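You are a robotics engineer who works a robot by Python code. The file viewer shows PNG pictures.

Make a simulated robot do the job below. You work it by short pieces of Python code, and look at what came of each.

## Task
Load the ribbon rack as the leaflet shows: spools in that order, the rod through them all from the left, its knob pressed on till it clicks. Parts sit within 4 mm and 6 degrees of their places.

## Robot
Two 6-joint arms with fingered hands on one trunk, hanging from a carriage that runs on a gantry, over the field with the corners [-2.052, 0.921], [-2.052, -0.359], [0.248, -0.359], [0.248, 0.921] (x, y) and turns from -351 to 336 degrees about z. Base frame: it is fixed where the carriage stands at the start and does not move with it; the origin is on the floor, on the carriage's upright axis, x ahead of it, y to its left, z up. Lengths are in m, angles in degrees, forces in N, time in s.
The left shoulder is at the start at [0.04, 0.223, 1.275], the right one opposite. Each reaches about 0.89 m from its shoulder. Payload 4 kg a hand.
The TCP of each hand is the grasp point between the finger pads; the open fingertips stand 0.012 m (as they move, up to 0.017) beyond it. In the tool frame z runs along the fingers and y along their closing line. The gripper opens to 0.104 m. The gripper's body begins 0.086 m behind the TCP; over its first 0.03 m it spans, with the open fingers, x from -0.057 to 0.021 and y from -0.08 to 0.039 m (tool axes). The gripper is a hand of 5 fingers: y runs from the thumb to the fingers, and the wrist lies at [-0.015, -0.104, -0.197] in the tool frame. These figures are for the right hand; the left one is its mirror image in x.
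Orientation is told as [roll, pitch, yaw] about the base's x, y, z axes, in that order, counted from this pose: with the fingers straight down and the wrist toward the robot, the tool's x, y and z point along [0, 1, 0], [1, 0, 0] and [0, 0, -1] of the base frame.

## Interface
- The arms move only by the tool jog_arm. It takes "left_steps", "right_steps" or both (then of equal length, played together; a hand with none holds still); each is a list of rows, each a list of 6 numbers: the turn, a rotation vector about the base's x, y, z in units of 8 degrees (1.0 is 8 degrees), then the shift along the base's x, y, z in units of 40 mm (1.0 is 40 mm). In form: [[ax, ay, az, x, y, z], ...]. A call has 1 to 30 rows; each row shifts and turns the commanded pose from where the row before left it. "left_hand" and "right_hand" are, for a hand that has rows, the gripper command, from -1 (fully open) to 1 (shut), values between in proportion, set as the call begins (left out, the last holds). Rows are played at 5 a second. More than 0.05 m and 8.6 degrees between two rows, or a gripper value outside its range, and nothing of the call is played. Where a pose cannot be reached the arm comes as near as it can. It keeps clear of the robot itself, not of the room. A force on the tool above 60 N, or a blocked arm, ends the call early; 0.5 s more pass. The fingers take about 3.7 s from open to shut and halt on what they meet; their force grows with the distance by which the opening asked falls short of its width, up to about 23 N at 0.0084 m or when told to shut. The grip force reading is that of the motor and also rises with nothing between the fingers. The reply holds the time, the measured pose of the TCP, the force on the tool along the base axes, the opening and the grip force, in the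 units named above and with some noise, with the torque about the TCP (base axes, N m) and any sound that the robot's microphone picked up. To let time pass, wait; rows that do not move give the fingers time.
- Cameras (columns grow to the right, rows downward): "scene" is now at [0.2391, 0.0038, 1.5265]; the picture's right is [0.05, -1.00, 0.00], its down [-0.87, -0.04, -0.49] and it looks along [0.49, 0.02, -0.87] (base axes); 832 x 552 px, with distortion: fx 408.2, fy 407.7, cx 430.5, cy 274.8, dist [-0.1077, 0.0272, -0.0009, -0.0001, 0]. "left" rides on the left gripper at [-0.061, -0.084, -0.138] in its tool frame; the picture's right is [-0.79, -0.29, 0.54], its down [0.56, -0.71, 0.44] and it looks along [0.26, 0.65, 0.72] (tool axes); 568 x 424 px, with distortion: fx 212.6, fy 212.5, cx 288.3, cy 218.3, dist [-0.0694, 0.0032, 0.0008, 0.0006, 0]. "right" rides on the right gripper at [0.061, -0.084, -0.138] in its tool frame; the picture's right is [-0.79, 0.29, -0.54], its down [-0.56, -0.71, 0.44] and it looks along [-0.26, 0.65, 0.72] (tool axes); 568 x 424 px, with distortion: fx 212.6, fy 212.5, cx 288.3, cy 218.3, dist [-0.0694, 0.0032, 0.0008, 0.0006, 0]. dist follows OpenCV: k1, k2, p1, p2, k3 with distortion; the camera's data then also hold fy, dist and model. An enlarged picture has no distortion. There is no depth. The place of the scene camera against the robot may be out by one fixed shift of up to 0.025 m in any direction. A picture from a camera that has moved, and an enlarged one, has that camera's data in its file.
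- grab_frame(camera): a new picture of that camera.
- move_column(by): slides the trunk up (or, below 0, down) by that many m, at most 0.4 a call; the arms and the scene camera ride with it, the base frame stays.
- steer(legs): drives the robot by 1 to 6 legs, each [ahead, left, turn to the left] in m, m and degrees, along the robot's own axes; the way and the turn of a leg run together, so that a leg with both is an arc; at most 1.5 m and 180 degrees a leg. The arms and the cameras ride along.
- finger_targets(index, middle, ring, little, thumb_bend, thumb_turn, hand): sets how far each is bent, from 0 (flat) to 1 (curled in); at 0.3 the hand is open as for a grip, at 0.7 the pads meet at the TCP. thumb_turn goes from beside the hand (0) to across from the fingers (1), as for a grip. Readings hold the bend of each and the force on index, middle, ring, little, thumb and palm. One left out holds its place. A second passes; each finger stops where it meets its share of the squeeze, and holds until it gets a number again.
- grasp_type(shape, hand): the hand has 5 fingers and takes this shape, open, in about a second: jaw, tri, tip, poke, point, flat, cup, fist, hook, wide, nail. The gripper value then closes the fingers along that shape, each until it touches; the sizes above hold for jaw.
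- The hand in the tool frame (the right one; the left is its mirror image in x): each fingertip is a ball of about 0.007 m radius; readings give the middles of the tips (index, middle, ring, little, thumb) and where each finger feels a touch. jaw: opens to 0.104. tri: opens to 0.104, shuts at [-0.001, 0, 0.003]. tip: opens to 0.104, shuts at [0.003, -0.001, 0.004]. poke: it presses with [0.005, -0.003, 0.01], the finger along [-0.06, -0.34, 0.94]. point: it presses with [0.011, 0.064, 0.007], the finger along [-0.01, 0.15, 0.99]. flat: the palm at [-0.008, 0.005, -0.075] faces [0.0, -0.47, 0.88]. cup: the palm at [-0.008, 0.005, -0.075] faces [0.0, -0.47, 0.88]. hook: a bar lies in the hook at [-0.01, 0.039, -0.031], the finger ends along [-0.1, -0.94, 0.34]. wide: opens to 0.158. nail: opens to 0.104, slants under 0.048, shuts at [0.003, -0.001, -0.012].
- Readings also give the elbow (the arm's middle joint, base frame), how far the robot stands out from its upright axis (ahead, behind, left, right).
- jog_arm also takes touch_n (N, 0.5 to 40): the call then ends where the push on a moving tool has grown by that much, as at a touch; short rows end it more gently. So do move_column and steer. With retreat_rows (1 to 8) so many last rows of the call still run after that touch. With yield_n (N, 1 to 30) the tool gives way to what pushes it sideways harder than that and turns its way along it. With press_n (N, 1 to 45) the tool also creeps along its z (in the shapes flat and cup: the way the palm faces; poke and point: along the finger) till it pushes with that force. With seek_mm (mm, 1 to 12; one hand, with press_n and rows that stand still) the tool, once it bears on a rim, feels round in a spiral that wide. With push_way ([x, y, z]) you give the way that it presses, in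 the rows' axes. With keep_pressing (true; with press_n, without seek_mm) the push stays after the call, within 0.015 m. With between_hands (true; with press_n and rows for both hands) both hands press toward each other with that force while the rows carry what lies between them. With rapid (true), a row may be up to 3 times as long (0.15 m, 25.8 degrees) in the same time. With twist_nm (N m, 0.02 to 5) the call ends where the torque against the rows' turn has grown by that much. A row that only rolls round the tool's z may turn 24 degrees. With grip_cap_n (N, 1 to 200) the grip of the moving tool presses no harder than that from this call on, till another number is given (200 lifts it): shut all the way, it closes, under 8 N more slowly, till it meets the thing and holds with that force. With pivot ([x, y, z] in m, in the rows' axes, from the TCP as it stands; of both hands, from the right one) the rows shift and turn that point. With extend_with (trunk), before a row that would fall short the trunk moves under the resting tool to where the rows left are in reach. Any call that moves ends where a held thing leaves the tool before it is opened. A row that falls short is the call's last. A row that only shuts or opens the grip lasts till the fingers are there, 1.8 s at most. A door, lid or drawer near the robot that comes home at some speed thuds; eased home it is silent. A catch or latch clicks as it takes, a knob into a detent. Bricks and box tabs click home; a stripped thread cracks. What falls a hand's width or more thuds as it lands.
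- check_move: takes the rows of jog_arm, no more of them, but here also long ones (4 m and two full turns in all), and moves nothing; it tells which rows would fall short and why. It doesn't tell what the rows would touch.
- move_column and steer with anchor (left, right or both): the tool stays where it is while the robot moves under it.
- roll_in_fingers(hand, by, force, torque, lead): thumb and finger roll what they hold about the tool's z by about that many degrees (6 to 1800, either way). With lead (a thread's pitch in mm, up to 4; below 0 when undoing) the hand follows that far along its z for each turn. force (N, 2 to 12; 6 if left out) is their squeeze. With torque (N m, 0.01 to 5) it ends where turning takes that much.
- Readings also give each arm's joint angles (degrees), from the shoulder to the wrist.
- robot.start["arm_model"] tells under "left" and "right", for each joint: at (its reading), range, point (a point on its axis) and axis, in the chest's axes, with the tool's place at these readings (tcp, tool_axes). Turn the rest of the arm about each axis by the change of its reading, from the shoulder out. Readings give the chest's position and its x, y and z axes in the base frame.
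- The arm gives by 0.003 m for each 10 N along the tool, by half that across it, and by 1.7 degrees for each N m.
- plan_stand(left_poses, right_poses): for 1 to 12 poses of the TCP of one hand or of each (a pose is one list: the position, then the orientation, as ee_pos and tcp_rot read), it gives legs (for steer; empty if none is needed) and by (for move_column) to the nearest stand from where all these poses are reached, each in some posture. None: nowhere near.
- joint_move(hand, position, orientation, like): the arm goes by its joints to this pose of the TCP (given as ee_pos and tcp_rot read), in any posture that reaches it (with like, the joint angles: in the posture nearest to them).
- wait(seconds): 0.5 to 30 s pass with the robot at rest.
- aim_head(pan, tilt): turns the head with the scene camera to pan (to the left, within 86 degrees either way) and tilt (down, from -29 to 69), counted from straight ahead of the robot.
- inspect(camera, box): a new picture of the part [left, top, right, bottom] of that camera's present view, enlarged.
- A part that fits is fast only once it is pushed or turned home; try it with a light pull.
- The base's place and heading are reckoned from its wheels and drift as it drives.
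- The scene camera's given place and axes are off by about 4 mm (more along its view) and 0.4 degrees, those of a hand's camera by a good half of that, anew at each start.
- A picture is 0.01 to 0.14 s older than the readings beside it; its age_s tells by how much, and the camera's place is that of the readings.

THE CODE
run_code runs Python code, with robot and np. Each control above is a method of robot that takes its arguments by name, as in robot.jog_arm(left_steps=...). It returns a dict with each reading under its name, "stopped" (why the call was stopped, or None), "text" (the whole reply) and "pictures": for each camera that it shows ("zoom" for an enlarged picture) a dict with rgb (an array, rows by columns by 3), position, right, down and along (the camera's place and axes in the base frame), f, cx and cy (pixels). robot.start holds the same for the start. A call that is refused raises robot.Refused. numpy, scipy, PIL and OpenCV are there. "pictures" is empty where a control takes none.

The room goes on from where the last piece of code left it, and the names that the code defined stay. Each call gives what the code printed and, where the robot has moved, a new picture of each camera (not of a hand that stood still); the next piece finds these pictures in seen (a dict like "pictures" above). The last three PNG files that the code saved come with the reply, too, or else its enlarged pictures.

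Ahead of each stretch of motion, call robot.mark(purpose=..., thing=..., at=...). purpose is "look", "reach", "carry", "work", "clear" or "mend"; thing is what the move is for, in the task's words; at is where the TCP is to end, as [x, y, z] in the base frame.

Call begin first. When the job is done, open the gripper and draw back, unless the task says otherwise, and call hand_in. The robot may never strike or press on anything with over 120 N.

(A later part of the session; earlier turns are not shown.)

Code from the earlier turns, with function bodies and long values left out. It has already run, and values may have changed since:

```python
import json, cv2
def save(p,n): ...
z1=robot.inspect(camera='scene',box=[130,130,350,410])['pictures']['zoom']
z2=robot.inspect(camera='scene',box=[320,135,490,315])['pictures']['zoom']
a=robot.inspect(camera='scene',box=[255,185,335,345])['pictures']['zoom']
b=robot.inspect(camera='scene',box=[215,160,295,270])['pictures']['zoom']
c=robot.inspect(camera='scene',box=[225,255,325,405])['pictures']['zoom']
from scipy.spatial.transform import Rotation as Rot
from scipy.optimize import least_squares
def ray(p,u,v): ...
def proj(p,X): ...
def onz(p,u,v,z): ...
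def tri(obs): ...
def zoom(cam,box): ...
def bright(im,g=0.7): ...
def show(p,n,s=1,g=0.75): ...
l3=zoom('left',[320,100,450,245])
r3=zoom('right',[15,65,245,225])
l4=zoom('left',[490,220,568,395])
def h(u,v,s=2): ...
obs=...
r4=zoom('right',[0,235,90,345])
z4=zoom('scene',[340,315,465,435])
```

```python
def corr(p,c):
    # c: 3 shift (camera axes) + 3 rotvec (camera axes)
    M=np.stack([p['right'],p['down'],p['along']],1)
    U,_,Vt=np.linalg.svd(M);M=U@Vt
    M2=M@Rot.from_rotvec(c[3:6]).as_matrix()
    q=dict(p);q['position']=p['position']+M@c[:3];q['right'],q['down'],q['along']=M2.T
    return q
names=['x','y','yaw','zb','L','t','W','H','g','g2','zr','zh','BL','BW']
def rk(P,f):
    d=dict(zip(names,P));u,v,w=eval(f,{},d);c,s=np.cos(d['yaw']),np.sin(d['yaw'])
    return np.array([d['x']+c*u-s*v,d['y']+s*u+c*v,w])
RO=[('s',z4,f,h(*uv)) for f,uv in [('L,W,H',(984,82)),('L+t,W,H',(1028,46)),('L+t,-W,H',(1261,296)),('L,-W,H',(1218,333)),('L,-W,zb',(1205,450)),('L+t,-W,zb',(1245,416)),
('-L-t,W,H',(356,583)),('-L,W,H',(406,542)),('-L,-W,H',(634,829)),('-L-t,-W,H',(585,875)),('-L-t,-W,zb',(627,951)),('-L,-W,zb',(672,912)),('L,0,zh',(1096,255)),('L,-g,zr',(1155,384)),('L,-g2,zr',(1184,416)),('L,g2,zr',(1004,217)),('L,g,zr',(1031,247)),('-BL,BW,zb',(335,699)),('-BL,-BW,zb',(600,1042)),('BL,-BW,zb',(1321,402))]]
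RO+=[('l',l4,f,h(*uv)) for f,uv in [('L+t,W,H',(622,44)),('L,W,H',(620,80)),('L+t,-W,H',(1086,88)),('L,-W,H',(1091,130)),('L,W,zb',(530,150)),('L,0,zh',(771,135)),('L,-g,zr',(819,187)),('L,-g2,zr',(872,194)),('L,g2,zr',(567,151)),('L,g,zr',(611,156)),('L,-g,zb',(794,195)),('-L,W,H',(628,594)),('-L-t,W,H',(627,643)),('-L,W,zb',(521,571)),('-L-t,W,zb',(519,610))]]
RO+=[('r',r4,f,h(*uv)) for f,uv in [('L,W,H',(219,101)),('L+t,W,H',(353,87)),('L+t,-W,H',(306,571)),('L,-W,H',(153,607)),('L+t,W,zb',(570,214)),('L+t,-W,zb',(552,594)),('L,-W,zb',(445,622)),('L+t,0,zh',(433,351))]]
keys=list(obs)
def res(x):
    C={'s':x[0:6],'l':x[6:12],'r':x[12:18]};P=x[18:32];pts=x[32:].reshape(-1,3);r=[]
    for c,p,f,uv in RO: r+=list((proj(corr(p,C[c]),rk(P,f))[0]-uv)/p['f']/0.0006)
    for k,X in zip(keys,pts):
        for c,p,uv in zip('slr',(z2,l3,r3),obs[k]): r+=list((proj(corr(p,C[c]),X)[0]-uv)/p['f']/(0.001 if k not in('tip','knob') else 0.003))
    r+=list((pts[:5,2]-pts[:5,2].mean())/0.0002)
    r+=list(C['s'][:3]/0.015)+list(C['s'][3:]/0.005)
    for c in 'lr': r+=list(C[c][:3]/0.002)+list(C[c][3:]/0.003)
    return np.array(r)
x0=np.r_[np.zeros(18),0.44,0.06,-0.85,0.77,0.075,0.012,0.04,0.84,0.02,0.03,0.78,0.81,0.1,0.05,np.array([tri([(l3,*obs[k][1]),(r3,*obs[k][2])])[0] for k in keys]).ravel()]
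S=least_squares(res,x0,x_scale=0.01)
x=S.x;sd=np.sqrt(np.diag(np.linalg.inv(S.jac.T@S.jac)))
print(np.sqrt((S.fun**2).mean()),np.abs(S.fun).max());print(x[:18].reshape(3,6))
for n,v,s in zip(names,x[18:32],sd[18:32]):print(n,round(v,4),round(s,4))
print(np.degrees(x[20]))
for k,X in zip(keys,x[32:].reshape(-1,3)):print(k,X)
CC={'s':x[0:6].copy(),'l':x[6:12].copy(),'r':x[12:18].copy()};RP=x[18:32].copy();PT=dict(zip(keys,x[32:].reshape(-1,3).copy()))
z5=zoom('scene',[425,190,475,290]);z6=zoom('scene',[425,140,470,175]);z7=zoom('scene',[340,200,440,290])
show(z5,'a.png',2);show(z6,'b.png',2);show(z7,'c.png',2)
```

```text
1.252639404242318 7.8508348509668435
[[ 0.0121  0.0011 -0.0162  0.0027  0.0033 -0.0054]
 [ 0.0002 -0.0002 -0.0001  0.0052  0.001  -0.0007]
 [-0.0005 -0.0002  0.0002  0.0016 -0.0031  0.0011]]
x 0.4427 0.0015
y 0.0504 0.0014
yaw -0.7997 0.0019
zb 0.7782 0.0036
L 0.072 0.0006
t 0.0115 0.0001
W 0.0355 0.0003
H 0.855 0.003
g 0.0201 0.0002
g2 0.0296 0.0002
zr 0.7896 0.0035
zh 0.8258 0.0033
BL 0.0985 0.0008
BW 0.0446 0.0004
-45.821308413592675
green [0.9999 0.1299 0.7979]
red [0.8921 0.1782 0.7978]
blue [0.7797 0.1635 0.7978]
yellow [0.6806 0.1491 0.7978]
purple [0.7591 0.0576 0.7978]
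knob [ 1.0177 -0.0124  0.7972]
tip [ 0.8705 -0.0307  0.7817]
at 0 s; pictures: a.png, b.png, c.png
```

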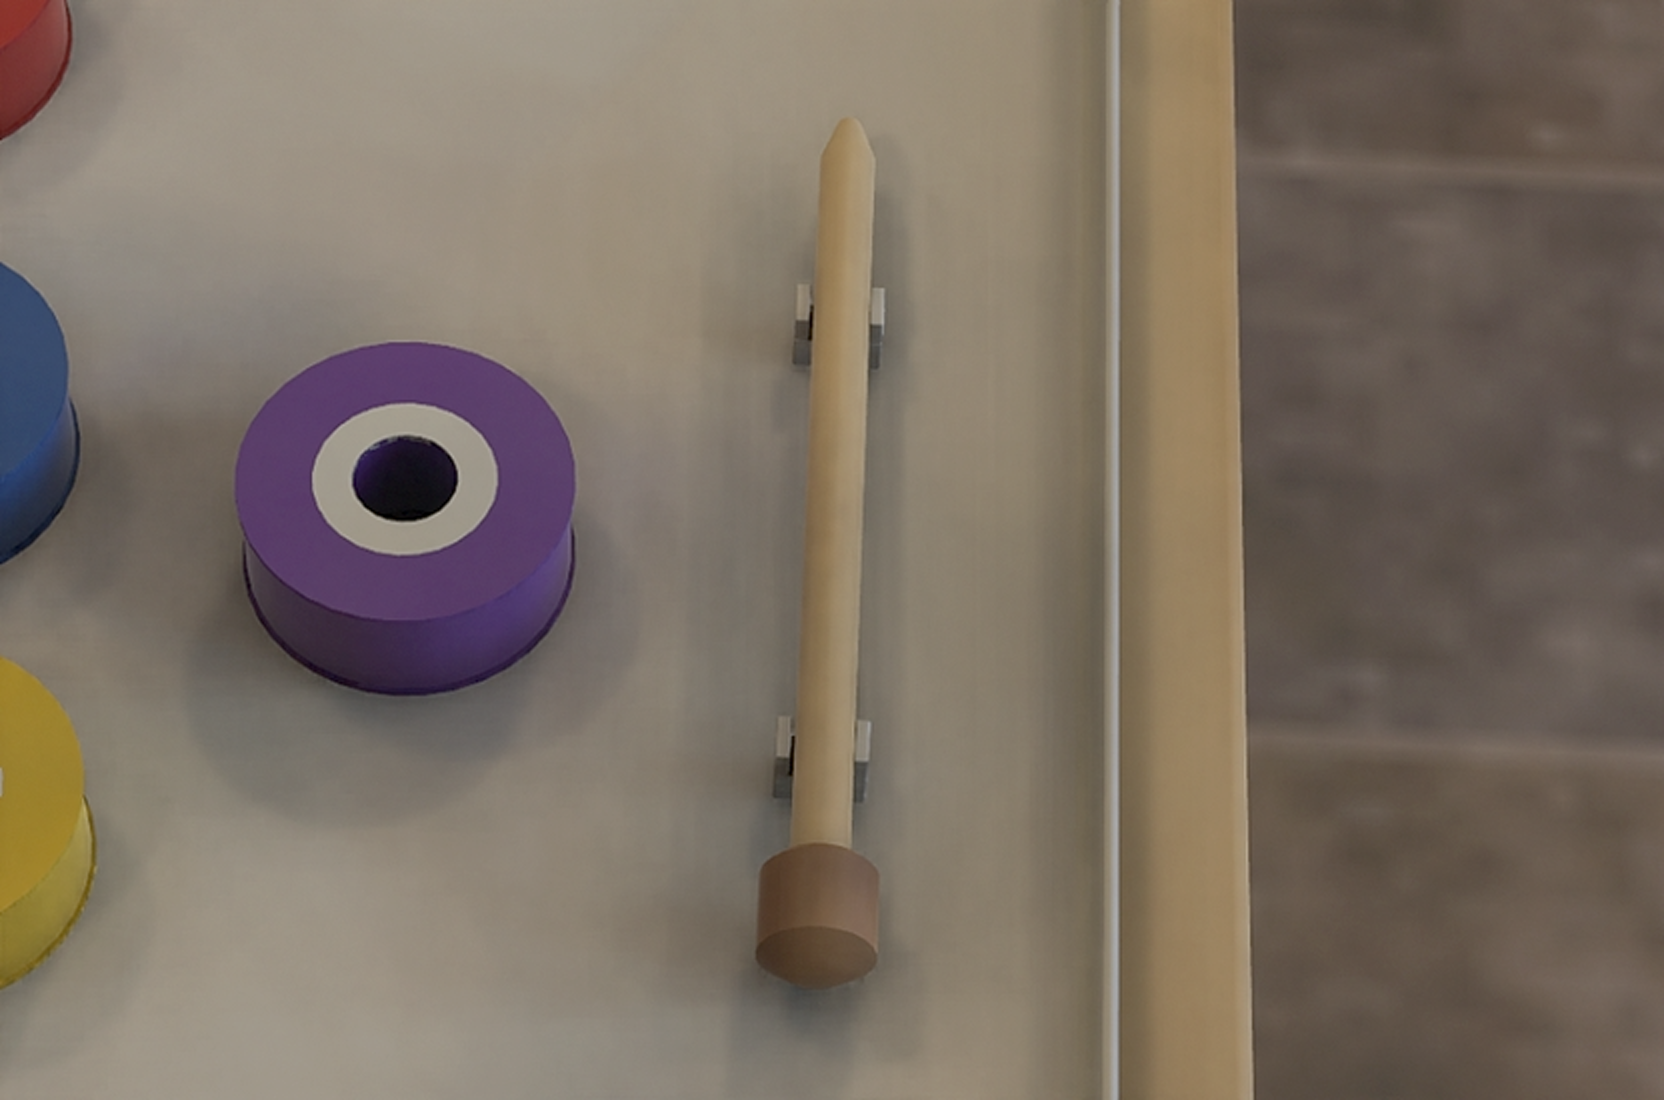

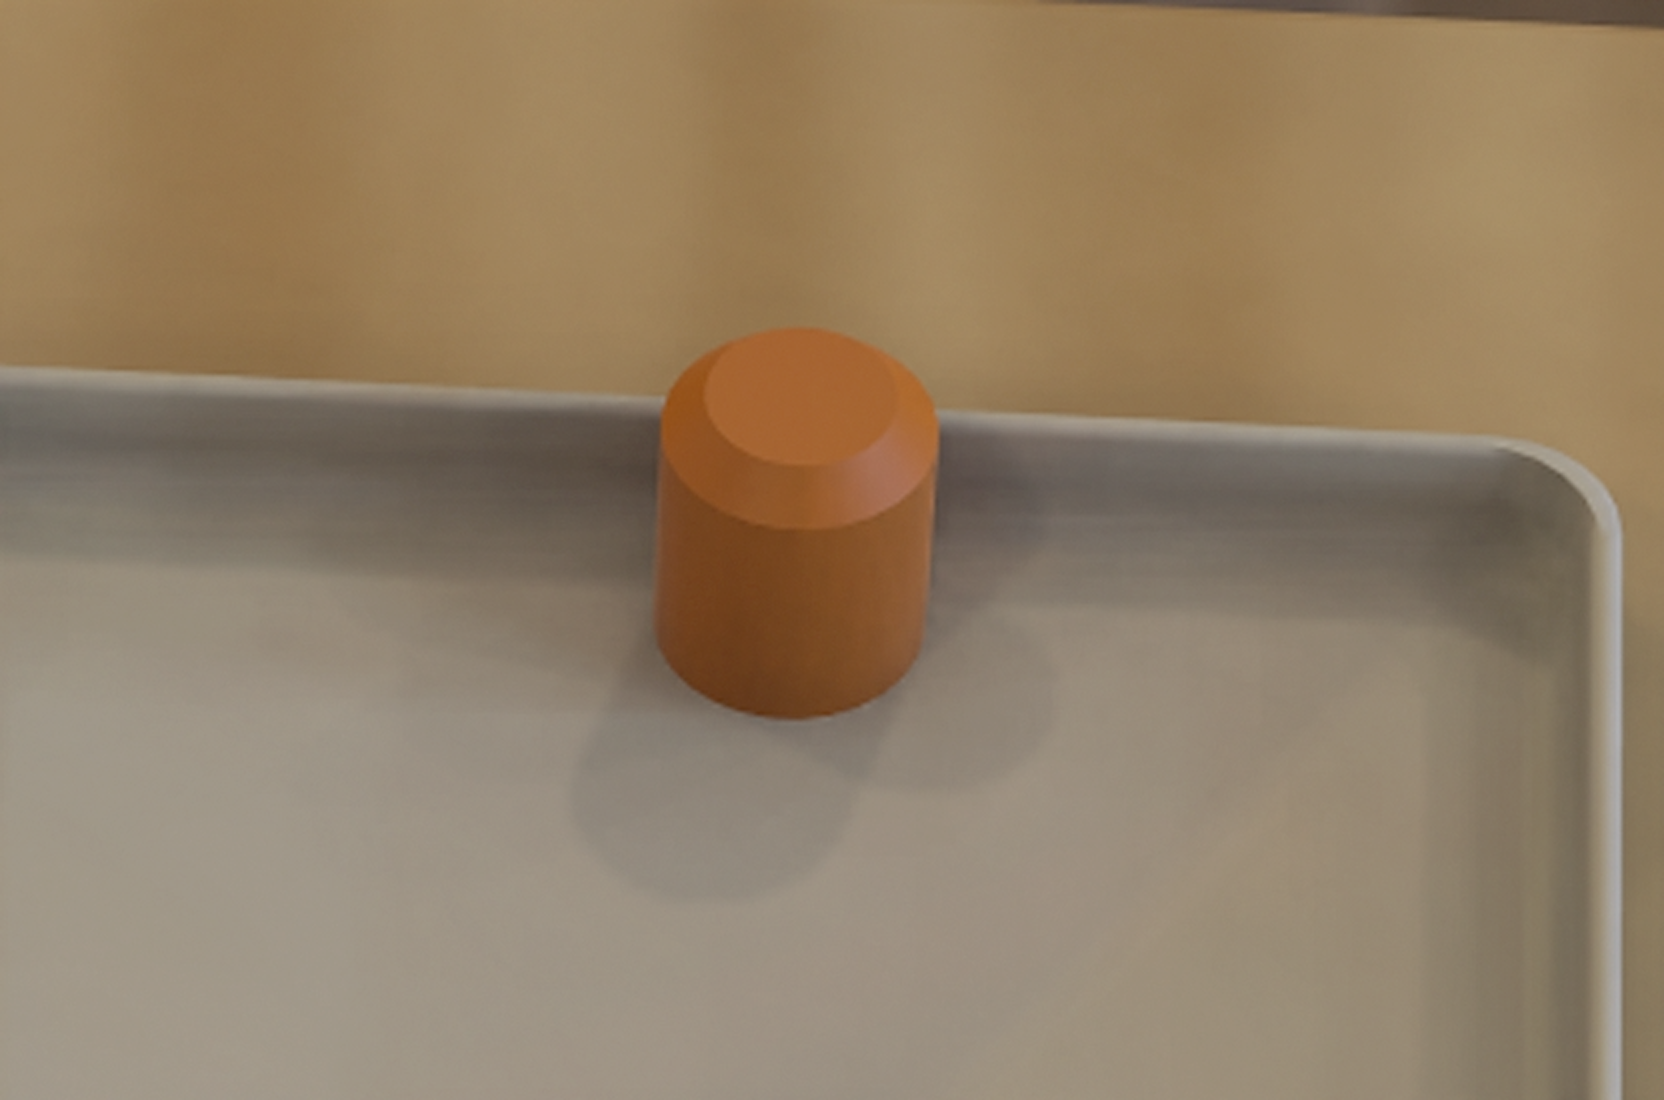

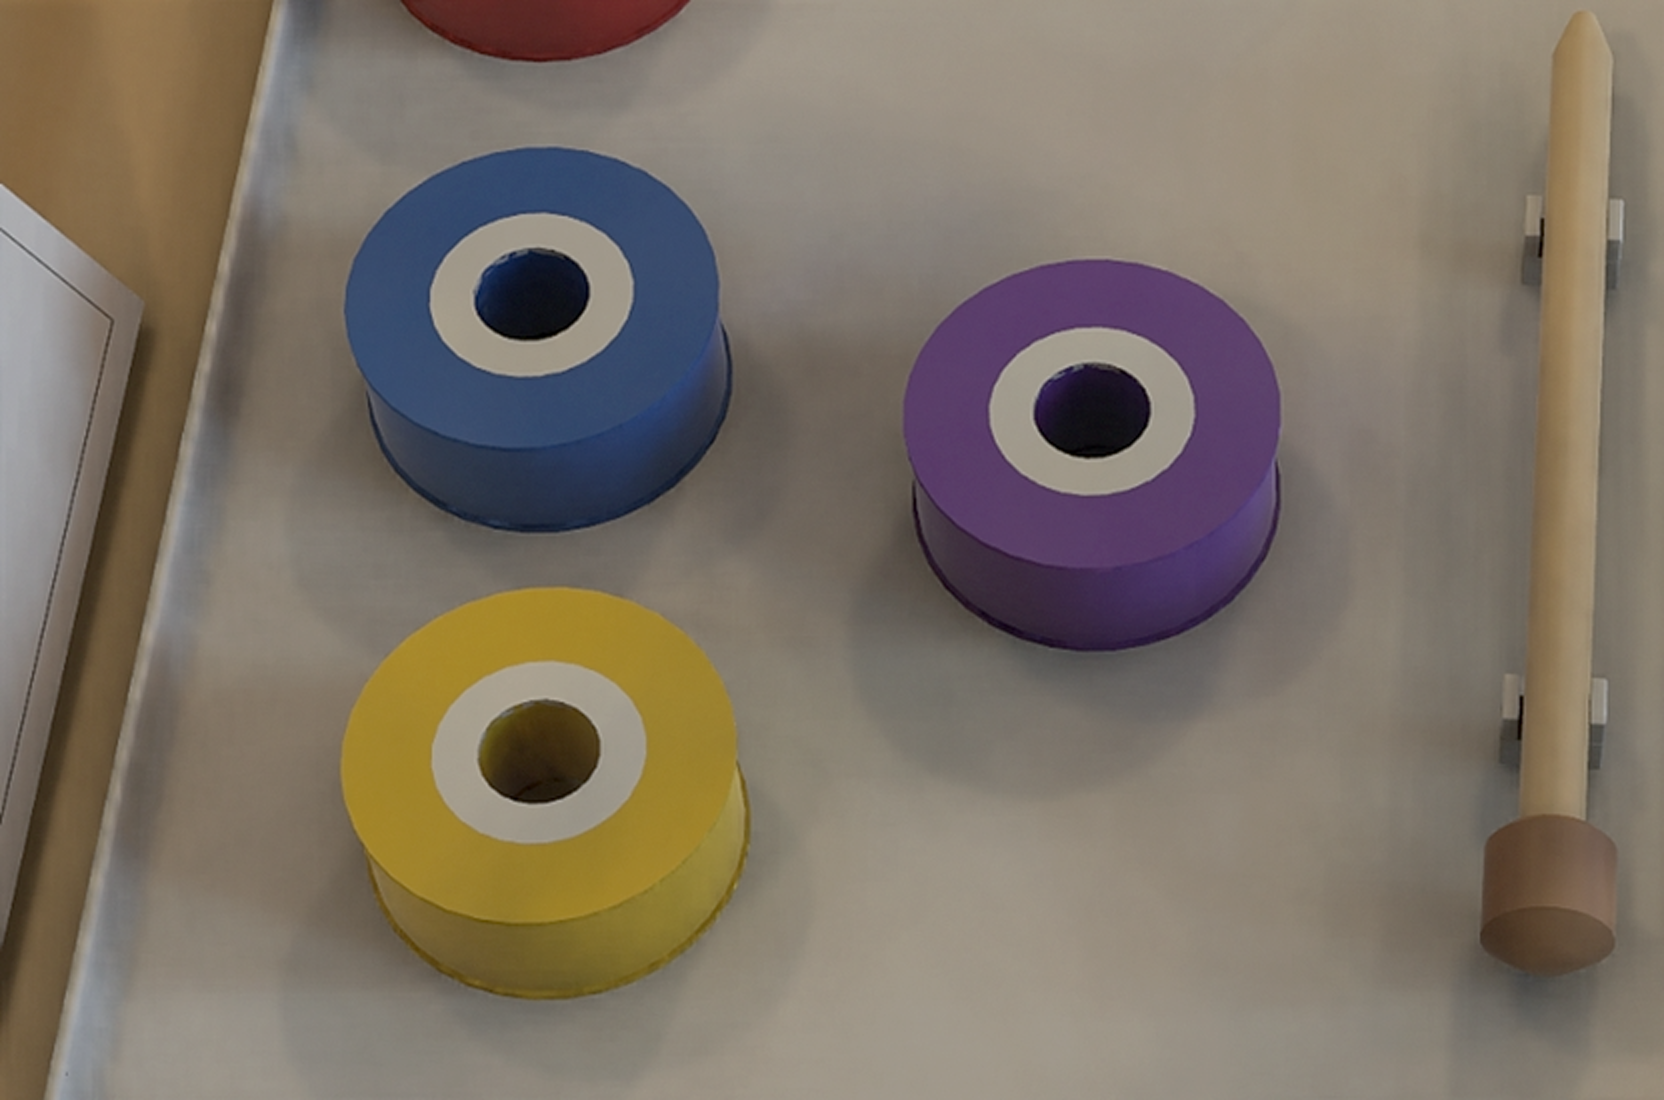

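```python
r=S.fun
for i,o in enumerate(RO):
    if np.abs(r[2*i:2*i+2]).max()>1.8: print(o[0],o[2],r[2*i:2*i+2])
print(r[2*len(RO):2*len(RO)+42].reshape(-1,6))
q=corr(z7,CC['s']);zt=0.7978
a_=onz(q,*h(904,410),zt);b_=onz(q,*h(1281,414),zt);print('D',np.linalg.norm(a_-b_))
a_=onz(q,*h(1034,410),zt);b_=onz(q,*h(1151,411),zt);print('hole',np.linalg.norm(a_-b_))
f_=onz(q,*h(1092,568),zt);print(f_,[ (z,onz(q,*h(1097,651),z)) for z in(0.768,0.770,0.772,0.774)])
q=corr(z5,CC['s'])
for n,uv in dict(tip=(849,122),cone=(848,163),sl=(792,835),sr=(851,836),hl=(758,915),hr=(879,917),h0=(819,876),h1=(817,955)).items():print(n,onz(q,*h(*uv),0.7817))
q=corr(z6,CC['s'])
print('knob top',onz(q,*h(801,396),0.7972),onz(q,*h(705,393),0.7972)-onz(q,*h(897,398),0.7972),onz(q,*h(661,428),0.793)-onz(q,*h(939,434),0.793),[(z,onz(q,*h(790,621),z)) for z in (0.768,0.77,0.772)])
print('rim',[onz(q,*h(800,403),z) for z in(0.78,0.785)],onz(q,*h(800,585),0.77))
sc=corr(robot.start['pictures']['scene'],CC['s'])
for n,uv in dict(tfl=(280,132),tfr=(486,140),tnr=(490,550),tnl=(178,445),lf_far=(335,223),lf_near=(296,404)).items():print(n,onz(sc,*uv,0.768))
print('leaflet top far',tri([(corr(z1,CC['s']),402,24),(corr(z1,CC['s']),402,24.1)])[0] if 0 else [onz(sc,229,138,z) for z in (0.9,0.95,1.0,1.05)],[onz(sc,137,351,z) for z in (0.9,0.95,1.0,1.05)])
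print('tray corner',tri([(corr(l3,CC['l']),*h(134,370)),(corr(r3,CC['r']),*h(753,143)),(corr(z2,CC['s']),269,47)]))
```

```text
l L+t,W,H [-2.0586  1.4046]
l L,W,H [ 2.9027 -2.3605]
l L+t,-W,H [-2.3444  0.6217]
l L,-W,H [3.5052 2.2874]
l L,W,zb [-0.368   7.8508]
l L,-g,zr [-4.1667 -3.0349]
l L,g2,zr [ 0.3445 -5.5244]
l L,g,zr [-1.4617 -2.5527]
l L,-g,zb [ 3.4315 -0.38  ]
l -L,W,H [-2.1028 -0.8427]
[[-0.6024 -0.0689  0.285   1.0536  0.7659 -0.0633]
 [-0.5986 -0.0915  0.402   0.2413  0.2428 -0.1706]
 [ 0.134   0.2104  0.2795 -0.0337  0.0215 -0.3946]
 [ 0.0258 -0.5056 -0.082  -0.2192 -0.1743  0.2425]
 [-0.161  -0.074   0.5419  0.6659  0.3851 -0.6165]
 [-0.419   0.6106  0.0257  0.0256  0.3971 -0.1974]
 [-0.0779  0.1486  0.1129  0.1578  0.1759 -0.1941]]
D 0.06919635794922564
hole 0.02147698859426565
[0.7243 0.0548 0.7978] [(0.768, array([0.7257, 0.055 , 0.768 ])), (0.77, array([0.7244, 0.0549, 0.77  ])), (0.772, array([0.7232, 0.0547, 0.772 ])), (0.774, array([0.7219, 0.0545, 0.774 ]))]
tip [ 0.8707 -0.031   0.7817]
cone [ 0.8593 -0.031   0.7817]
sl [ 0.6884 -0.0243  0.7817]
sr [ 0.6888 -0.0359  0.7817]
hl [ 0.6697 -0.0182  0.7817]
hr [ 0.6705 -0.0419  0.7817]
h0 [ 0.6792 -0.0299  0.7817]
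h1 [ 0.6613 -0.03    0.7817]
knob top [ 1.0196 -0.0135  0.7972] [-0.0004  0.0177  0.    ] [-0.0007  0.0257  0.    ] [(0.768, array([ 1.0209, -0.0136,  0.768 ])), (0.77, array([ 1.0189, -0.0135,  0.77  ])), (0.772, array([ 1.0168, -0.0135,  0.772 ]))]
rim [array([ 1.037 , -0.0135,  0.78  ]), array([ 1.0317, -0.0135,  0.785 ])] [ 1.0236 -0.0143  0.77  ]
tfl [1.1104 0.4551 0.768 ]
tfr [ 1.1041 -0.1204  0.768 ]
tnr [ 0.1591 -0.114   0.768 ]
tnl [0.2858 0.4544 0.768 ]
lf_far [0.8004 0.2421 0.768 ]
lf_near [0.3785 0.2473 0.768 ]
leaflet top far [array([0.9377, 0.4939, 0.9   ]), array([0.8825, 0.4547, 0.95  ]), array([0.8272, 0.4154, 1.    ]), array([0.772 , 0.3761, 1.05  ])] [array([0.4185, 0.5002, 0.9   ]), array([0.4038, 0.4604, 0.95  ]), array([0.3891, 0.4207, 1.    ]), array([0.3745, 0.3809, 1.05  ])]
tray corner (array([1.0333, 0.224 , 0.7804]), [0.0004815453077203701, 0.00044894206983579136, 0.0008904302348711616])
at 0 s; pictures: none, as the robot has not moved
```

```python
AM=robot.start['arm_model']
R0=np.array([[0,1,0],[1,0,0],[0,0,-1.]]).T
def rpy2R(r): return Rot.from_euler('xyz',r,degrees=True).as_matrix()@R0
def R2rpy(R): return Rot.from_matrix(R@R0.T).as_euler('xyz',degrees=True)
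def Rv(ax,deg): 
    ax=np.array(ax,float);return Rot.from_rotvec(ax/np.linalg.norm(ax)*np.radians(deg)).as_matrix()
IDX=[0,1,3,4,5,6]
MD={}
for s in('left','right'):
    m=AM[s];ax=np.array(m['axis'])[IDX];ax/=np.linalg.norm(ax,axis=1)[:,None]
    T=np.array(m['tool_axes']).T;U,_,Vt=np.linalg.svd(T)
    MD[s]=dict(at=np.radians(np.array(m['at'])[IDX]),rg=np.radians(np.array(m['range'])[IDX]),pt=np.array(m['point'])[IDX],ax=ax,tcp=np.array(m['tcp']),R=U@Vt)
def skew(a): return np.array([[0,-a[2],a[1]],[a[2],0,-a[0]],[-a[1],a[0],0]])
def fkb(s,Q):
    m=MD[s];N=len(Q);R=np.tile(np.eye(3),(N,1,1));t=np.zeros((N,3));P=[];A=[]
    for i in range(6):
        P.append(R@m['pt'][i]+t);A.append(R@m['ax'][i])
        K=skew(m['ax'][i]);d=Q[:,i]-m['at'][i]
        Ri=np.eye(3)+np.sin(d)[:,None,None]*K+(1-np.cos(d))[:,None,None]*(K@K)
        ti=m['pt'][i]-Ri@m['pt'][i]
        t=t+np.einsum('nij,nj->ni',R,ti);R=R@Ri
    return R@m['tcp']+t,R@m['R'],np.stack(P,1),np.stack(A,1)
def ikb(s,p,R,Q,it=40):
    m=MD[s];Q=Q.copy()
    for k in range(it):
        pp,RR,P,A=fkb(s,Q)
        e=np.concatenate([p-pp,0.25*Rot.from_matrix(R@RR.transpose(0,2,1)).as_rotvec()],1)
        J=np.concatenate([np.cross(A,pp[:,None]-P),0.25*A],2).transpose(0,2,1)
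        lam=1e-5+0.05*(e**2).sum(1)
        dq=np.linalg.solve(J.transpose(0,2,1)@J+lam[:,None,None]*np.eye(6),np.einsum('nji,nj->ni',J,e)[...,None])[...,0]
        dq*=np.minimum(1,0.5/(np.abs(dq).max(1)+1e-9))[:,None]
        Q=np.clip(Q+dq,m['rg'][:,0],m['rg'][:,1])
    pp,RR,P,A=fkb(s,Q)
    err=np.linalg.norm(p-pp,axis=1)+0.25*np.linalg.norm(Rot.from_matrix(R@RR.transpose(0,2,1)).as_rotvec(),axis=1)
    mar=np.degrees(np.minimum(Q-m['rg'][:,0],m['rg'][:,1]-Q).min(1))
    return Q,err,mar,P
for s in('left','right'):
    print(s,[np.round(a[0],3) for a in fkb(s,np.zeros((1,6)))])
yaw=RP[2];U_=np.array([np.cos(yaw),np.sin(yaw),0]);V_=np.array([-np.sin(yaw),np.cos(yaw),0]);Z_=np.array([0,0,1.]);C_=np.array([RP[0],RP[1],0])
def Rg(yawd,lean,pitch=0):
    # tool y heading yawd; lean>0: wrist leans to the right; pitch>0: fingers point forward
    return Rv(Z_,yawd)@Rv([0,1,0],-pitch)@Rv([1,0,0],lean)@R0
def pose(p,R): return [float(v) for v in list(p)+list(R2rpy(R))]
hv=np.degrees(yaw)+90
ps=[pose(PT['green']-[0,0,.01],Rg(70,45)),pose(PT['red']-[0,0,.01],Rg(20,45)),pose(PT['yellow']-[0,0,.01],Rg(60,45)),pose(C_+0.058*U_+[0,0,.824],Rg(hv,-45)),pose(C_+[0,0,.824],Rg(hv,-45))]
print(robot.plan_stand(right_poses=ps)['text'])
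```

```text
left [array([ 0.005,  0.27 , -0.873]), array([[ 0.   ,  0.799, -0.602],
       [ 1.   , -0.   , -0.   ],
       [-0.   , -0.602, -0.799]]), array([[ 0.04 ,  0.152,  0.   ],
       [ 0.04 ,  0.223,  0.   ],
       [ 0.07 ,  0.223, -0.344],
       [ 0.04 ,  0.223, -0.443],
       [ 0.04 ,  0.286, -0.653],
       [ 0.04 ,  0.286, -0.708]]), array([[ 0., -1.,  0.],
       [ 1.,  0.,  0.],
       [ 0., -1.,  0.],
       [-0.,  0.,  1.],
       [ 0., -1.,  0.],
       [-0.,  0.,  1.]])]
right [array([ 0.005, -0.271, -0.874]), array([[-0.   ,  0.799, -0.602],
       [ 1.   ,  0.   ,  0.   ],
       [ 0.   , -0.602, -0.799]]), array([[ 0.04 , -0.152,  0.   ],
       [ 0.04 , -0.223,  0.   ],
       [ 0.07 , -0.223, -0.344],
       [ 0.04 , -0.223, -0.443],
       [ 0.04 , -0.286, -0.653],
       [ 0.04 , -0.286, -0.708]]), array([[ 0., -1.,  0.],
       [-1.,  0.,  0.],
       [ 0., -1., -0.],
       [-0.,  0., -1.],
       [ 0., -1., -0.],
       [ 0.,  0., -1.]])]
legs: None
by: None
at 0 s; pictures: scene
```

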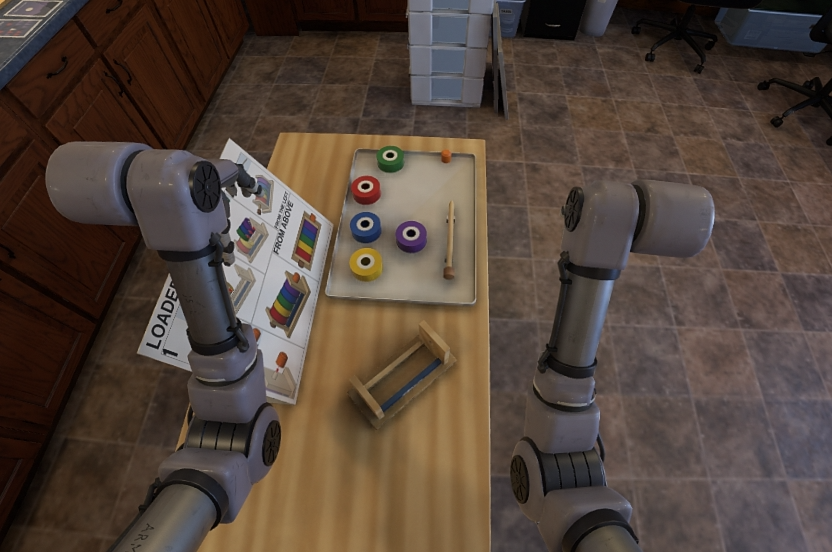

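```python
import itertools,time
CH=1.2744
def tochest(st,p,R):
    # st N x4 (X,Y,psi deg,dz)
    Rz=Rot.from_euler('z',st[:,2:3],degrees=True).as_matrix();c=np.c_[st[:,0],st[:,1],CH+st[:,3]]
    return np.einsum('nji,nj->ni',Rz,p-c),Rz.transpose(0,2,1)@R,Rz,c
SEEDS=np.radians([[30,10,80,0,-50,0],[30,40,80,80,-50,-60],[30,20,80,-80,-50,60],[20,30,70,0,50,0],[20,30,70,80,50,-60],[20,30,70,-80,50,60],[20,30,70,80,-50,100],[20,30,70,-80,-50,-100]])
LFN=np.array([0,-0.245,0.168]);LFN/=np.linalg.norm(LFN);LFU=np.array([0,0.168,0.245]);LFL=np.linalg.norm(LFU);LFU/=LFL
def dleaf(X):
    d=X-np.array([0.378,0.245,0.768]);a=np.clip(d[...,0],0,0.425);b=np.clip(d@LFU,0,LFL)
    return np.linalg.norm(d-a[...,None]*np.array([1,0,0])-b[...,None]*LFU,axis=-1)
def armpts(s,P,A=None):
    sh,el,fa,wr,w2=P[:,1],P[:,2],P[:,3],P[:,4],P[:,5]
    n=A[:,4]*(1 if s=='left' else -1) # points inward
    wi=wr+0.063*n;wo=wr-0.03*n;hd=(w2-wr)/0.055
    pts=[(sh+el)/2,el,fa,(fa+wi)/2,wi,wr,wo,w2,wr+0.1*hd];rad=np.array([.055,.06,.05,.04,.045,.04,.04,.04,.04])
    return np.stack(pts,1),rad
def clear(s,Q,Rz,c):
    _,_,P,A=fkb(s,Q);pts,rad=armpts(s,P,A)
    W=np.einsum('nij,nkj->nki',Rz,pts)+c[:,None]
    dt=np.linalg.norm(np.stack([np.maximum(0,W[...,2]-0.8),np.maximum(0,np.maximum(-0.12-W[...,1],W[...,1]-0.455))],-1),axis=-1)-rad
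    dl=dleaf(W)-rad
    b=np.maximum(0,np.abs(pts-[0,0,0.3])-[0.095,0.13,0.45]);db=np.linalg.norm(b,axis=-1)-rad;db[:,0]+=0.04
    return np.minimum(np.minimum(dt,dl),db).min(1)
def score(s,st,p,R,seeds=SEEDS,it=30):
    pc,Rc,Rz,c=tochest(st,p,R);N=len(st);best=np.full(N,-99.);bq=np.zeros((N,6))
    w=pc+Rc@np.array([-0.015 if s=='right' else 0.015,-0.104,-0.197]);dd=np.linalg.norm(w-MD[s]['pt'][1],axis=1)
    ii=np.where((dd<0.66)&(dd>0.2))[0]
    if len(ii)==0:return best,bq
    for sd_ in seeds:
        Q,err,mar,P=ikb(s,pc[ii],Rc[ii],np.tile(sd_,(len(ii),1)),it)
        sc_=np.where(err<0.001,np.minimum(mar,clear(s,Q,Rz[ii],c[ii])*500),-99)
        up=sc_>best[ii];best[ii[up]]=sc_[up];bq[ii[up]]=Q[up]
    return best,bq
ST=np.array(list(itertools.product([0.16,0.24],np.arange(-0.35,0.56,0.1),np.arange(-60,91,15),[-0.2,-0.1,0,0.1])),float)
t0=time.time();PL={}
for s in('right','left'):
  for lean in(-45,45):
    for hd in(hv,hv-180):
      for be in(-25,0,25):
        R=Rg(hd,lean,be)
        a=score(s,ST,C_+[0,0,.824],R,SEEDS,22)[0]
        PL[s,lean,round(hd),be]=a
        print(s,lean,round(hd),be,(a>5).sum(),round(time.time()-t0))
```

```text
right -45 44 -25 55 0
right -45 44 0 79 1
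right -45 44 25 94 1
right -45 -136 -25 124 2
right -45 -136 0 91 2
right -45 -136 25 82 3
right 45 44 -25 162 3
right 45 44 0 181 3
right 45 44 25 217 4
right 45 -136 -25 54 4
right 45 -136 0 46 5
right 45 -136 25 1 5
left -45 44 -25 63 5
left -45 44 0 63 6
left -45 44 25 66 6
left -45 -136 -25 37 7
left -45 -136 0 50 7
left -45 -136 25 39 7
left 45 44 -25 30 7
left 45 44 0 34 8
left 45 44 25 38 8
left 45 -136 -25 89 8
left 45 -136 0 97 9
left 45 -136 25 68 9
at 0 s; pictures: none, as the robot has not moved
```

```python
cols=['red','yellow','green','blue','purple']
YW=np.arange(-180,180,15);PK={};t0=time.time()
for s in('right','left'):
  for lean in(-45,45):
    for c in cols:
        PK[s,lean,c]=np.stack([score(s,ST,PT[c]-[0,0,.009],Rg(y,lean),SEEDS,22)[0] for y in YW],1)
print(time.time()-t0)
for s in('right','left'):
  for lean in(-45,45):
    pk=np.min([PK[s,lean,c].max(1) for c in cols],0)
    for hd in(44,-136):
        pl=np.max([PL[s,-lean,hd,be] for be in(-25,0,25)],0)
        tot=np.minimum(pk,pl);o=np.argsort(-tot)[:3]
        print('==',s,'picklean',lean,'place hd',hd,(tot>0).sum())
        for i in o:
            if tot[i]>-20:
                print(ST[i],round(tot[i],1),[round(PL[s,-lean,hd,be][i]) for be in(-25,0,25)],{c:list(map(int,YW[PK[s,lean,c][i]>2])) for c in cols})
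```

```text
93.6222243309021
== right picklean -45 place hd 44 115
[ 0.16 -0.15 60.    0.  ] 21.3 [27, 17, 15] {'red': [45, 60, 75, 90, 105, 120, 135], 'yellow': [-180, -165, -150, 0, 15, 30, 45, 60, 75, 90, 105, 120, 135, 150, 165], 'green': [75, 90], 'blue': [15, 30, 45, 60, 75, 90, 105, 120, 135, 150, 165], 'purple': [-180, -165, -15, 0, 15, 30, 45, 60, 75, 90, 105, 120, 135, 150, 165]}
[ 0.16 -0.25 75.    0.  ] 21.2 [29, 16, 15] {'red': [60, 75, 90, 105, 120, 135], 'yellow': [-180, -165, 15, 30, 45, 60, 75, 90, 105, 120, 135, 150, 165], 'green': [90], 'blue': [30, 45, 60, 75, 90, 105, 120, 135, 150, 165], 'purple': [-180, -165, -15, 0, 15, 30, 45, 60, 75, 90, 105, 120, 135, 150, 165]}
[ 0.24 -0.15 75.    0.1 ] 21.2 [27, 20, 9] {'red': [30, 45, 60, 75, 90, 105, 120, 135, 150], 'yellow': [-180, -165, -150, -135, 0, 15, 30, 45, 60, 75, 90, 105, 120, 135, 150, 165], 'green': [45, 60, 75, 90, 105], 'blue': [-180, 15, 30, 45, 60, 75, 90, 105, 120, 135, 150, 165], 'purple': [-180, -165, -150, -30, -15, 0, 15, 30, 45, 60, 75, 90, 105, 120, 135, 150, 165]}
== right picklean -45 place hd -136 50
[ 0.16  0.25 45.    0.1 ] 13.2 [13, 8, -99] {'red': [15, 30, 45, 60, 75, 90, 105], 'yellow': [-180, -165, -150, -105, 0, 15, 30, 45, 60, 75, 90, 105, 120, 135, 150, 165], 'green': [45, 60], 'blue': [15, 30, 45, 60, 75, 90, 105, 120, 135, 150], 'purple': [-60, -45, -30, -15, 0, 15, 30, 45, 60, 75, 90, 105, 120, 135]}
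[ 0.16  0.35 60.    0.1 ] 11.2 [1, 11, -99] {'red': [15, 30, 45, 60, 75, 90, 105], 'yellow': [-180, -165, -135, -120, -105, -90, 0, 15, 30, 45, 60, 75, 90, 105, 120, 135, 150, 165], 'green': [30, 60], 'blue': [15, 30, 45, 60, 75, 90, 105, 120, 135], 'purple': [-75, -60, -45, -30, -15, 0, 15, 30, 45, 60, 75, 90, 105]}
[ 0.24  0.35 45.    0.1 ] 10.1 [3, 10, -99] {'red': [-30, 15, 30, 45, 60, 90, 105, 120], 'yellow': [-180, -165, -150, -135, 0, 15, 30, 45, 60, 75, 90, 105, 120, 135, 150, 165], 'green': [0, 15, 30, 45, 75, 90], 'blue': [-180, -90, 15, 30, 45, 60, 75, 90, 105, 120, 135, 150, 165], 'purple': [-105, -90, -75, -60, -45, -30, -15, 0, 15, 30, 45, 60, 75, 90, 105, 120, 135, 150]}
== right picklean 45 place hd 44 27
[ 0.16  0.05 90.    0.1 ] 10.6 [13, 1, 2] {'red': [-45, -30, -15, 0, 15], 'yellow': [-90, -75, -60, -45, -30, -15, 0, 15, 30, 45, 60, 75, 90, 105], 'green': [-45, -30], 'blue': [-90, -75, -60, -45, -30, -15, 0, 15, 30, 45], 'purple': [-165, -150, -135, -120, -105, -90, -75, -60, -45, -30, -15, 0, 15, 30, 45]}
[ 0.16 -0.05 90.    0.1 ] 9.7 [10, 3, 1] {'red': [-15, 0, 15], 'yellow': [-90, -75, -60, -45, -30, -15, 0, 15, 30, 45, 60, 75, 90], 'green': [-30], 'blue': [-90, -30, -15, 0, 15, 30, 45, 60], 'purple': [-150, -135, -120, -105, -90, -75, -60, -45, -30, -15, 0, 15, 30, 45, 60]}
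[ 0.16  0.25 45.    0.1 ] 8.3 [8, 1, 4] {'red': [-75, -60, -45, -15, 0], 'yellow': [-90, -75, -60, -45, -30, -15, 0, 15, 30, 45, 60, 75], 'green': [-60], 'blue': [-75, -60, -45, -30, -15, 0, 15, 30], 'purple': [-120, -105, -90, -75, -60, -45, -30, -15, 0, 15, 30]}
== right picklean 45 place hd -136 143
[ 0.24  0.15 45.    0.  ] 10.6 [5, 16, -99] {'red': [-75, -60, -45, -30, -15, 0, 15, 30, 45, 60], 'yellow': [-90, -75, -60, -45, -30, -15, 0, 15, 30, 45, 60, 75, 90, 105], 'green': [-105, -90, -75, -60, -45, -30, -15, 0, 15], 'blue': [-75, -60, -45, -30, -15, 0, 15, 30, 45, 60, 75, 90, 105], 'purple': [-105, -90, -75, -60, -45, -30, -15, 0, 15, 30, 45, 60, 75, 90, 105]}
[ 0.16  0.05 45.   -0.1 ] 10.6 [14, 4, -99] {'red': [-75, -60, -15, 0, 15, 30, 45], 'yellow': [15, 30, 45, 60, 75, 90, 105], 'green': [-90, -75, -60, -45, -30, -15, 0, 15], 'blue': [0, 15, 30, 45, 60, 75, 90], 'purple': [-60, -30, -15, 0, 15, 30, 45, 60, 75, 90]}
[ 0.24 -0.15 60.    0.1 ] 10.6 [24, 8, -99] {'red': [-45, -30, -15, 0, 15], 'yellow': [-75, -60, -45, -30, -15, 0, 15, 30, 45, 60, 75, 90], 'green': [-30], 'blue': [-60, -45, -30, -15, 0, 15, 30, 45, 60], 'purple': [-105, -90, -75, -60, -45, -30, -15, 0, 15, 30, 45, 60, 75]}
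== left picklean -45 place hd 44 30
[  0.24  -0.25 -45.     0.1 ] 10.6 [12, 15, 12] {'red': [45, 60, 75], 'yellow': [-180, -165, -150, 15, 30, 45, 60, 75, 90, 105, 120, 135, 150, 165], 'green': [60], 'blue': [15, 30, 45, 60, 75, 90, 105, 120, 135, 150, 165], 'purple': [-165, -15, 0, 15, 30, 45, 60, 75, 90, 120, 135, 150, 165]}
[  0.24  -0.15 -30.     0.1 ] 10.6 [9, 11, 0] {'red': [30, 45, 60, 75, 90, 105, 120, 135], 'yellow': [-150, 30, 45, 60, 75, 90, 105, 120, 135, 150], 'green': [75, 90], 'blue': [15, 30, 45, 60, 75, 90, 105, 120, 135, 150, 165], 'purple': [-45, -30, -15, 0, 15, 30, 45, 60, 75, 90, 105, 120, 135, 150, 165]}
[  0.24  -0.35 -15.     0.  ] 10.6 [-99, 16, 14] {'red': [45, 60, 75, 90, 105, 120, 135], 'yellow': [-150, 15, 30, 45, 60, 75, 90, 105, 120, 135], 'green': [60, 75, 90], 'blue': [30, 75, 90, 105, 120, 135, 150, 165], 'purple': [-15, 0, 15, 30, 45, 60, 75, 90, 105, 120, 135]}
== left picklean -45 place hd -136 48
[ 0.24 -0.05  0.    0.  ] 10.6 [13, 19, 7] {'red': [30, 45, 60, 75, 90, 105], 'yellow': [30, 45, 60, 75, 90], 'green': [45, 60], 'blue': [30, 45, 60, 75, 90, 105, 120, 135, 150], 'purple': [-45, -30, -15, 0, 15, 30, 60]}
[  0.24   0.05 -15.     0.  ] 10.6 [10, 19, 7] {'red': [-30, 30, 45, 60, 75, 90, 105, 120], 'yellow': [30, 45, 60, 75], 'green': [15, 30, 45, 60, 75], 'blue': [-60, 30, 45, 60, 75, 90, 105, 120, 135, 150], 'purple': [-75, -60, -45, -30, -15, 0, 15, 30, 45, 60]}
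[ 0.24 -0.15  0.    0.  ] 10.6 [18, 19, 7] {'red': [30, 45, 60, 75, 90, 105, 120], 'yellow': [30, 45, 60, 75, 90, 105, 120, 135, 150], 'green': [45, 60, 75], 'blue': [30, 45, 60, 75, 90, 105, 120, 135, 150], 'purple': [-45, -30, -15, 0, 15, 30, 45, 60, 75, 90, 105, 135, 150]}
== left picklean 45 place hd 44 18
[  0.16   0.05 -45.     0.1 ] 11.9 [12, -99, -99] {'red': [-75, -60, -45, -30, -15, 0], 'yellow': [-90, -75, -60, -45, -30, -15, 0, 15, 30, 45, 60, 105, 150, 165], 'green': [-60], 'blue': [-90, -60, -45, -30, -15, 0, 15, 30, 45], 'purple': [-165, -150, -135, -120, -105, -90, -75, -60, -45, -30, -15, 0, 15, 30]}
[  0.24  -0.05 -30.     0.1 ] 9.5 [1, 3, 10] {'red': [-75, -60, -45, -30, -15, 0, 15, 30], 'yellow': [-90, -75, -60, -45, -30, -15, 0, 15, 30, 45, 60], 'green': [-75, -60, -45, -30, -15], 'blue': [-90, -75, -60, -45, -30, -15, 0, 15, 30, 45, 60], 'purple': [-180, -165, -150, -135, -120, -105, -90, -75, -60, -45, -30, -15, 0, 15, 30, 45, 60]}
[  0.16   0.15 -60.     0.1 ] 8.6 [9, -99, -99] {'red': [-90, -75, -60, -45, -30, -15, 0, 15], 'yellow': [-90, -75, -60, -45, -30, -15, 0, 15, 30, 45, 105, 120, 135, 150], 'green': [-75, -60, -45], 'blue': [-90, -75, -60, -45, -30, -15, 0, 15, 30, 45], 'purple': [-165, -150, -135, -120, -105, -90, -75, -60, -45, -30, -15, 0, 15, 30]}
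== left picklean 45 place hd -136 59
[  0.16  -0.15 -45.     0.  ] 21.2 [18, 21, 11] {'red': [-75, -60, -45, -30, -15, 0, 15, 30, 45], 'yellow': [-30, -15, 0, 15, 30, 165], 'green': [-75, -60, -45, -30, -15, 0], 'blue': [-30, -15, 0, 15, 30, 45, 60, 75], 'purple': [-180, -165, -150, -135, -120, -75, -60, -45, -30, -15, 0, 15, 30, 45]}
[  0.16  -0.05 -60.     0.1 ] 21.2 [23, 24, 14] {'red': [-90, -75, -60, -45, -30, -15, 0, 15], 'yellow': [-105, -90, -75, -60, -45, -30, -15, 0, 15, 30, 45, 60, 75, 90, 105, 120, 135, 165], 'green': [-45, -30], 'blue': [-90, -75, -60, -45, -30, -15, 0, 15, 30, 45, 60], 'purple': [-165, -150, -135, -120, -105, -90, -75, -60, -45, -30, -15, 0, 15, 30, 45, 60, 75]}
[  0.24  -0.05 -60.     0.1 ] 21.2 [22, 27, 15] {'red': [-90, -75, -60, -45, -30, -15, 0, 15, 30, 45], 'yellow': [-60, -45, -30, -15, 0, 15, 30, 45, 60, 75, 90, 105, 120, 135, 150, 165], 'green': [-90, -75, -60, -45, -30, -15, 0, 15], 'blue': [-105, -90, -75, -60, -45, -30, -15, 0, 15, 30, 45, 60, 75, 90, 105], 'purple': [-180, -165, -150, -135, -120, -105, -90, -75, -60, -45, -30, -15, 0, 15, 30, 45, 105, 120, 135, 150, 165]}
at 0 s; pictures: none, as the robot has not moved
```

```python
hr=zoom('right',[230,150,430,370]);hs=zoom('scene',[195,145,270,275]);hl=zoom('left',[190,150,310,250])
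show(hr,'a.png',2,0.55);show(hs,'b.png',2,0.55);show(hl,'c.png',2,0.55)
```

```text
at 0 s; pictures: a.png, b.png, c.png
```

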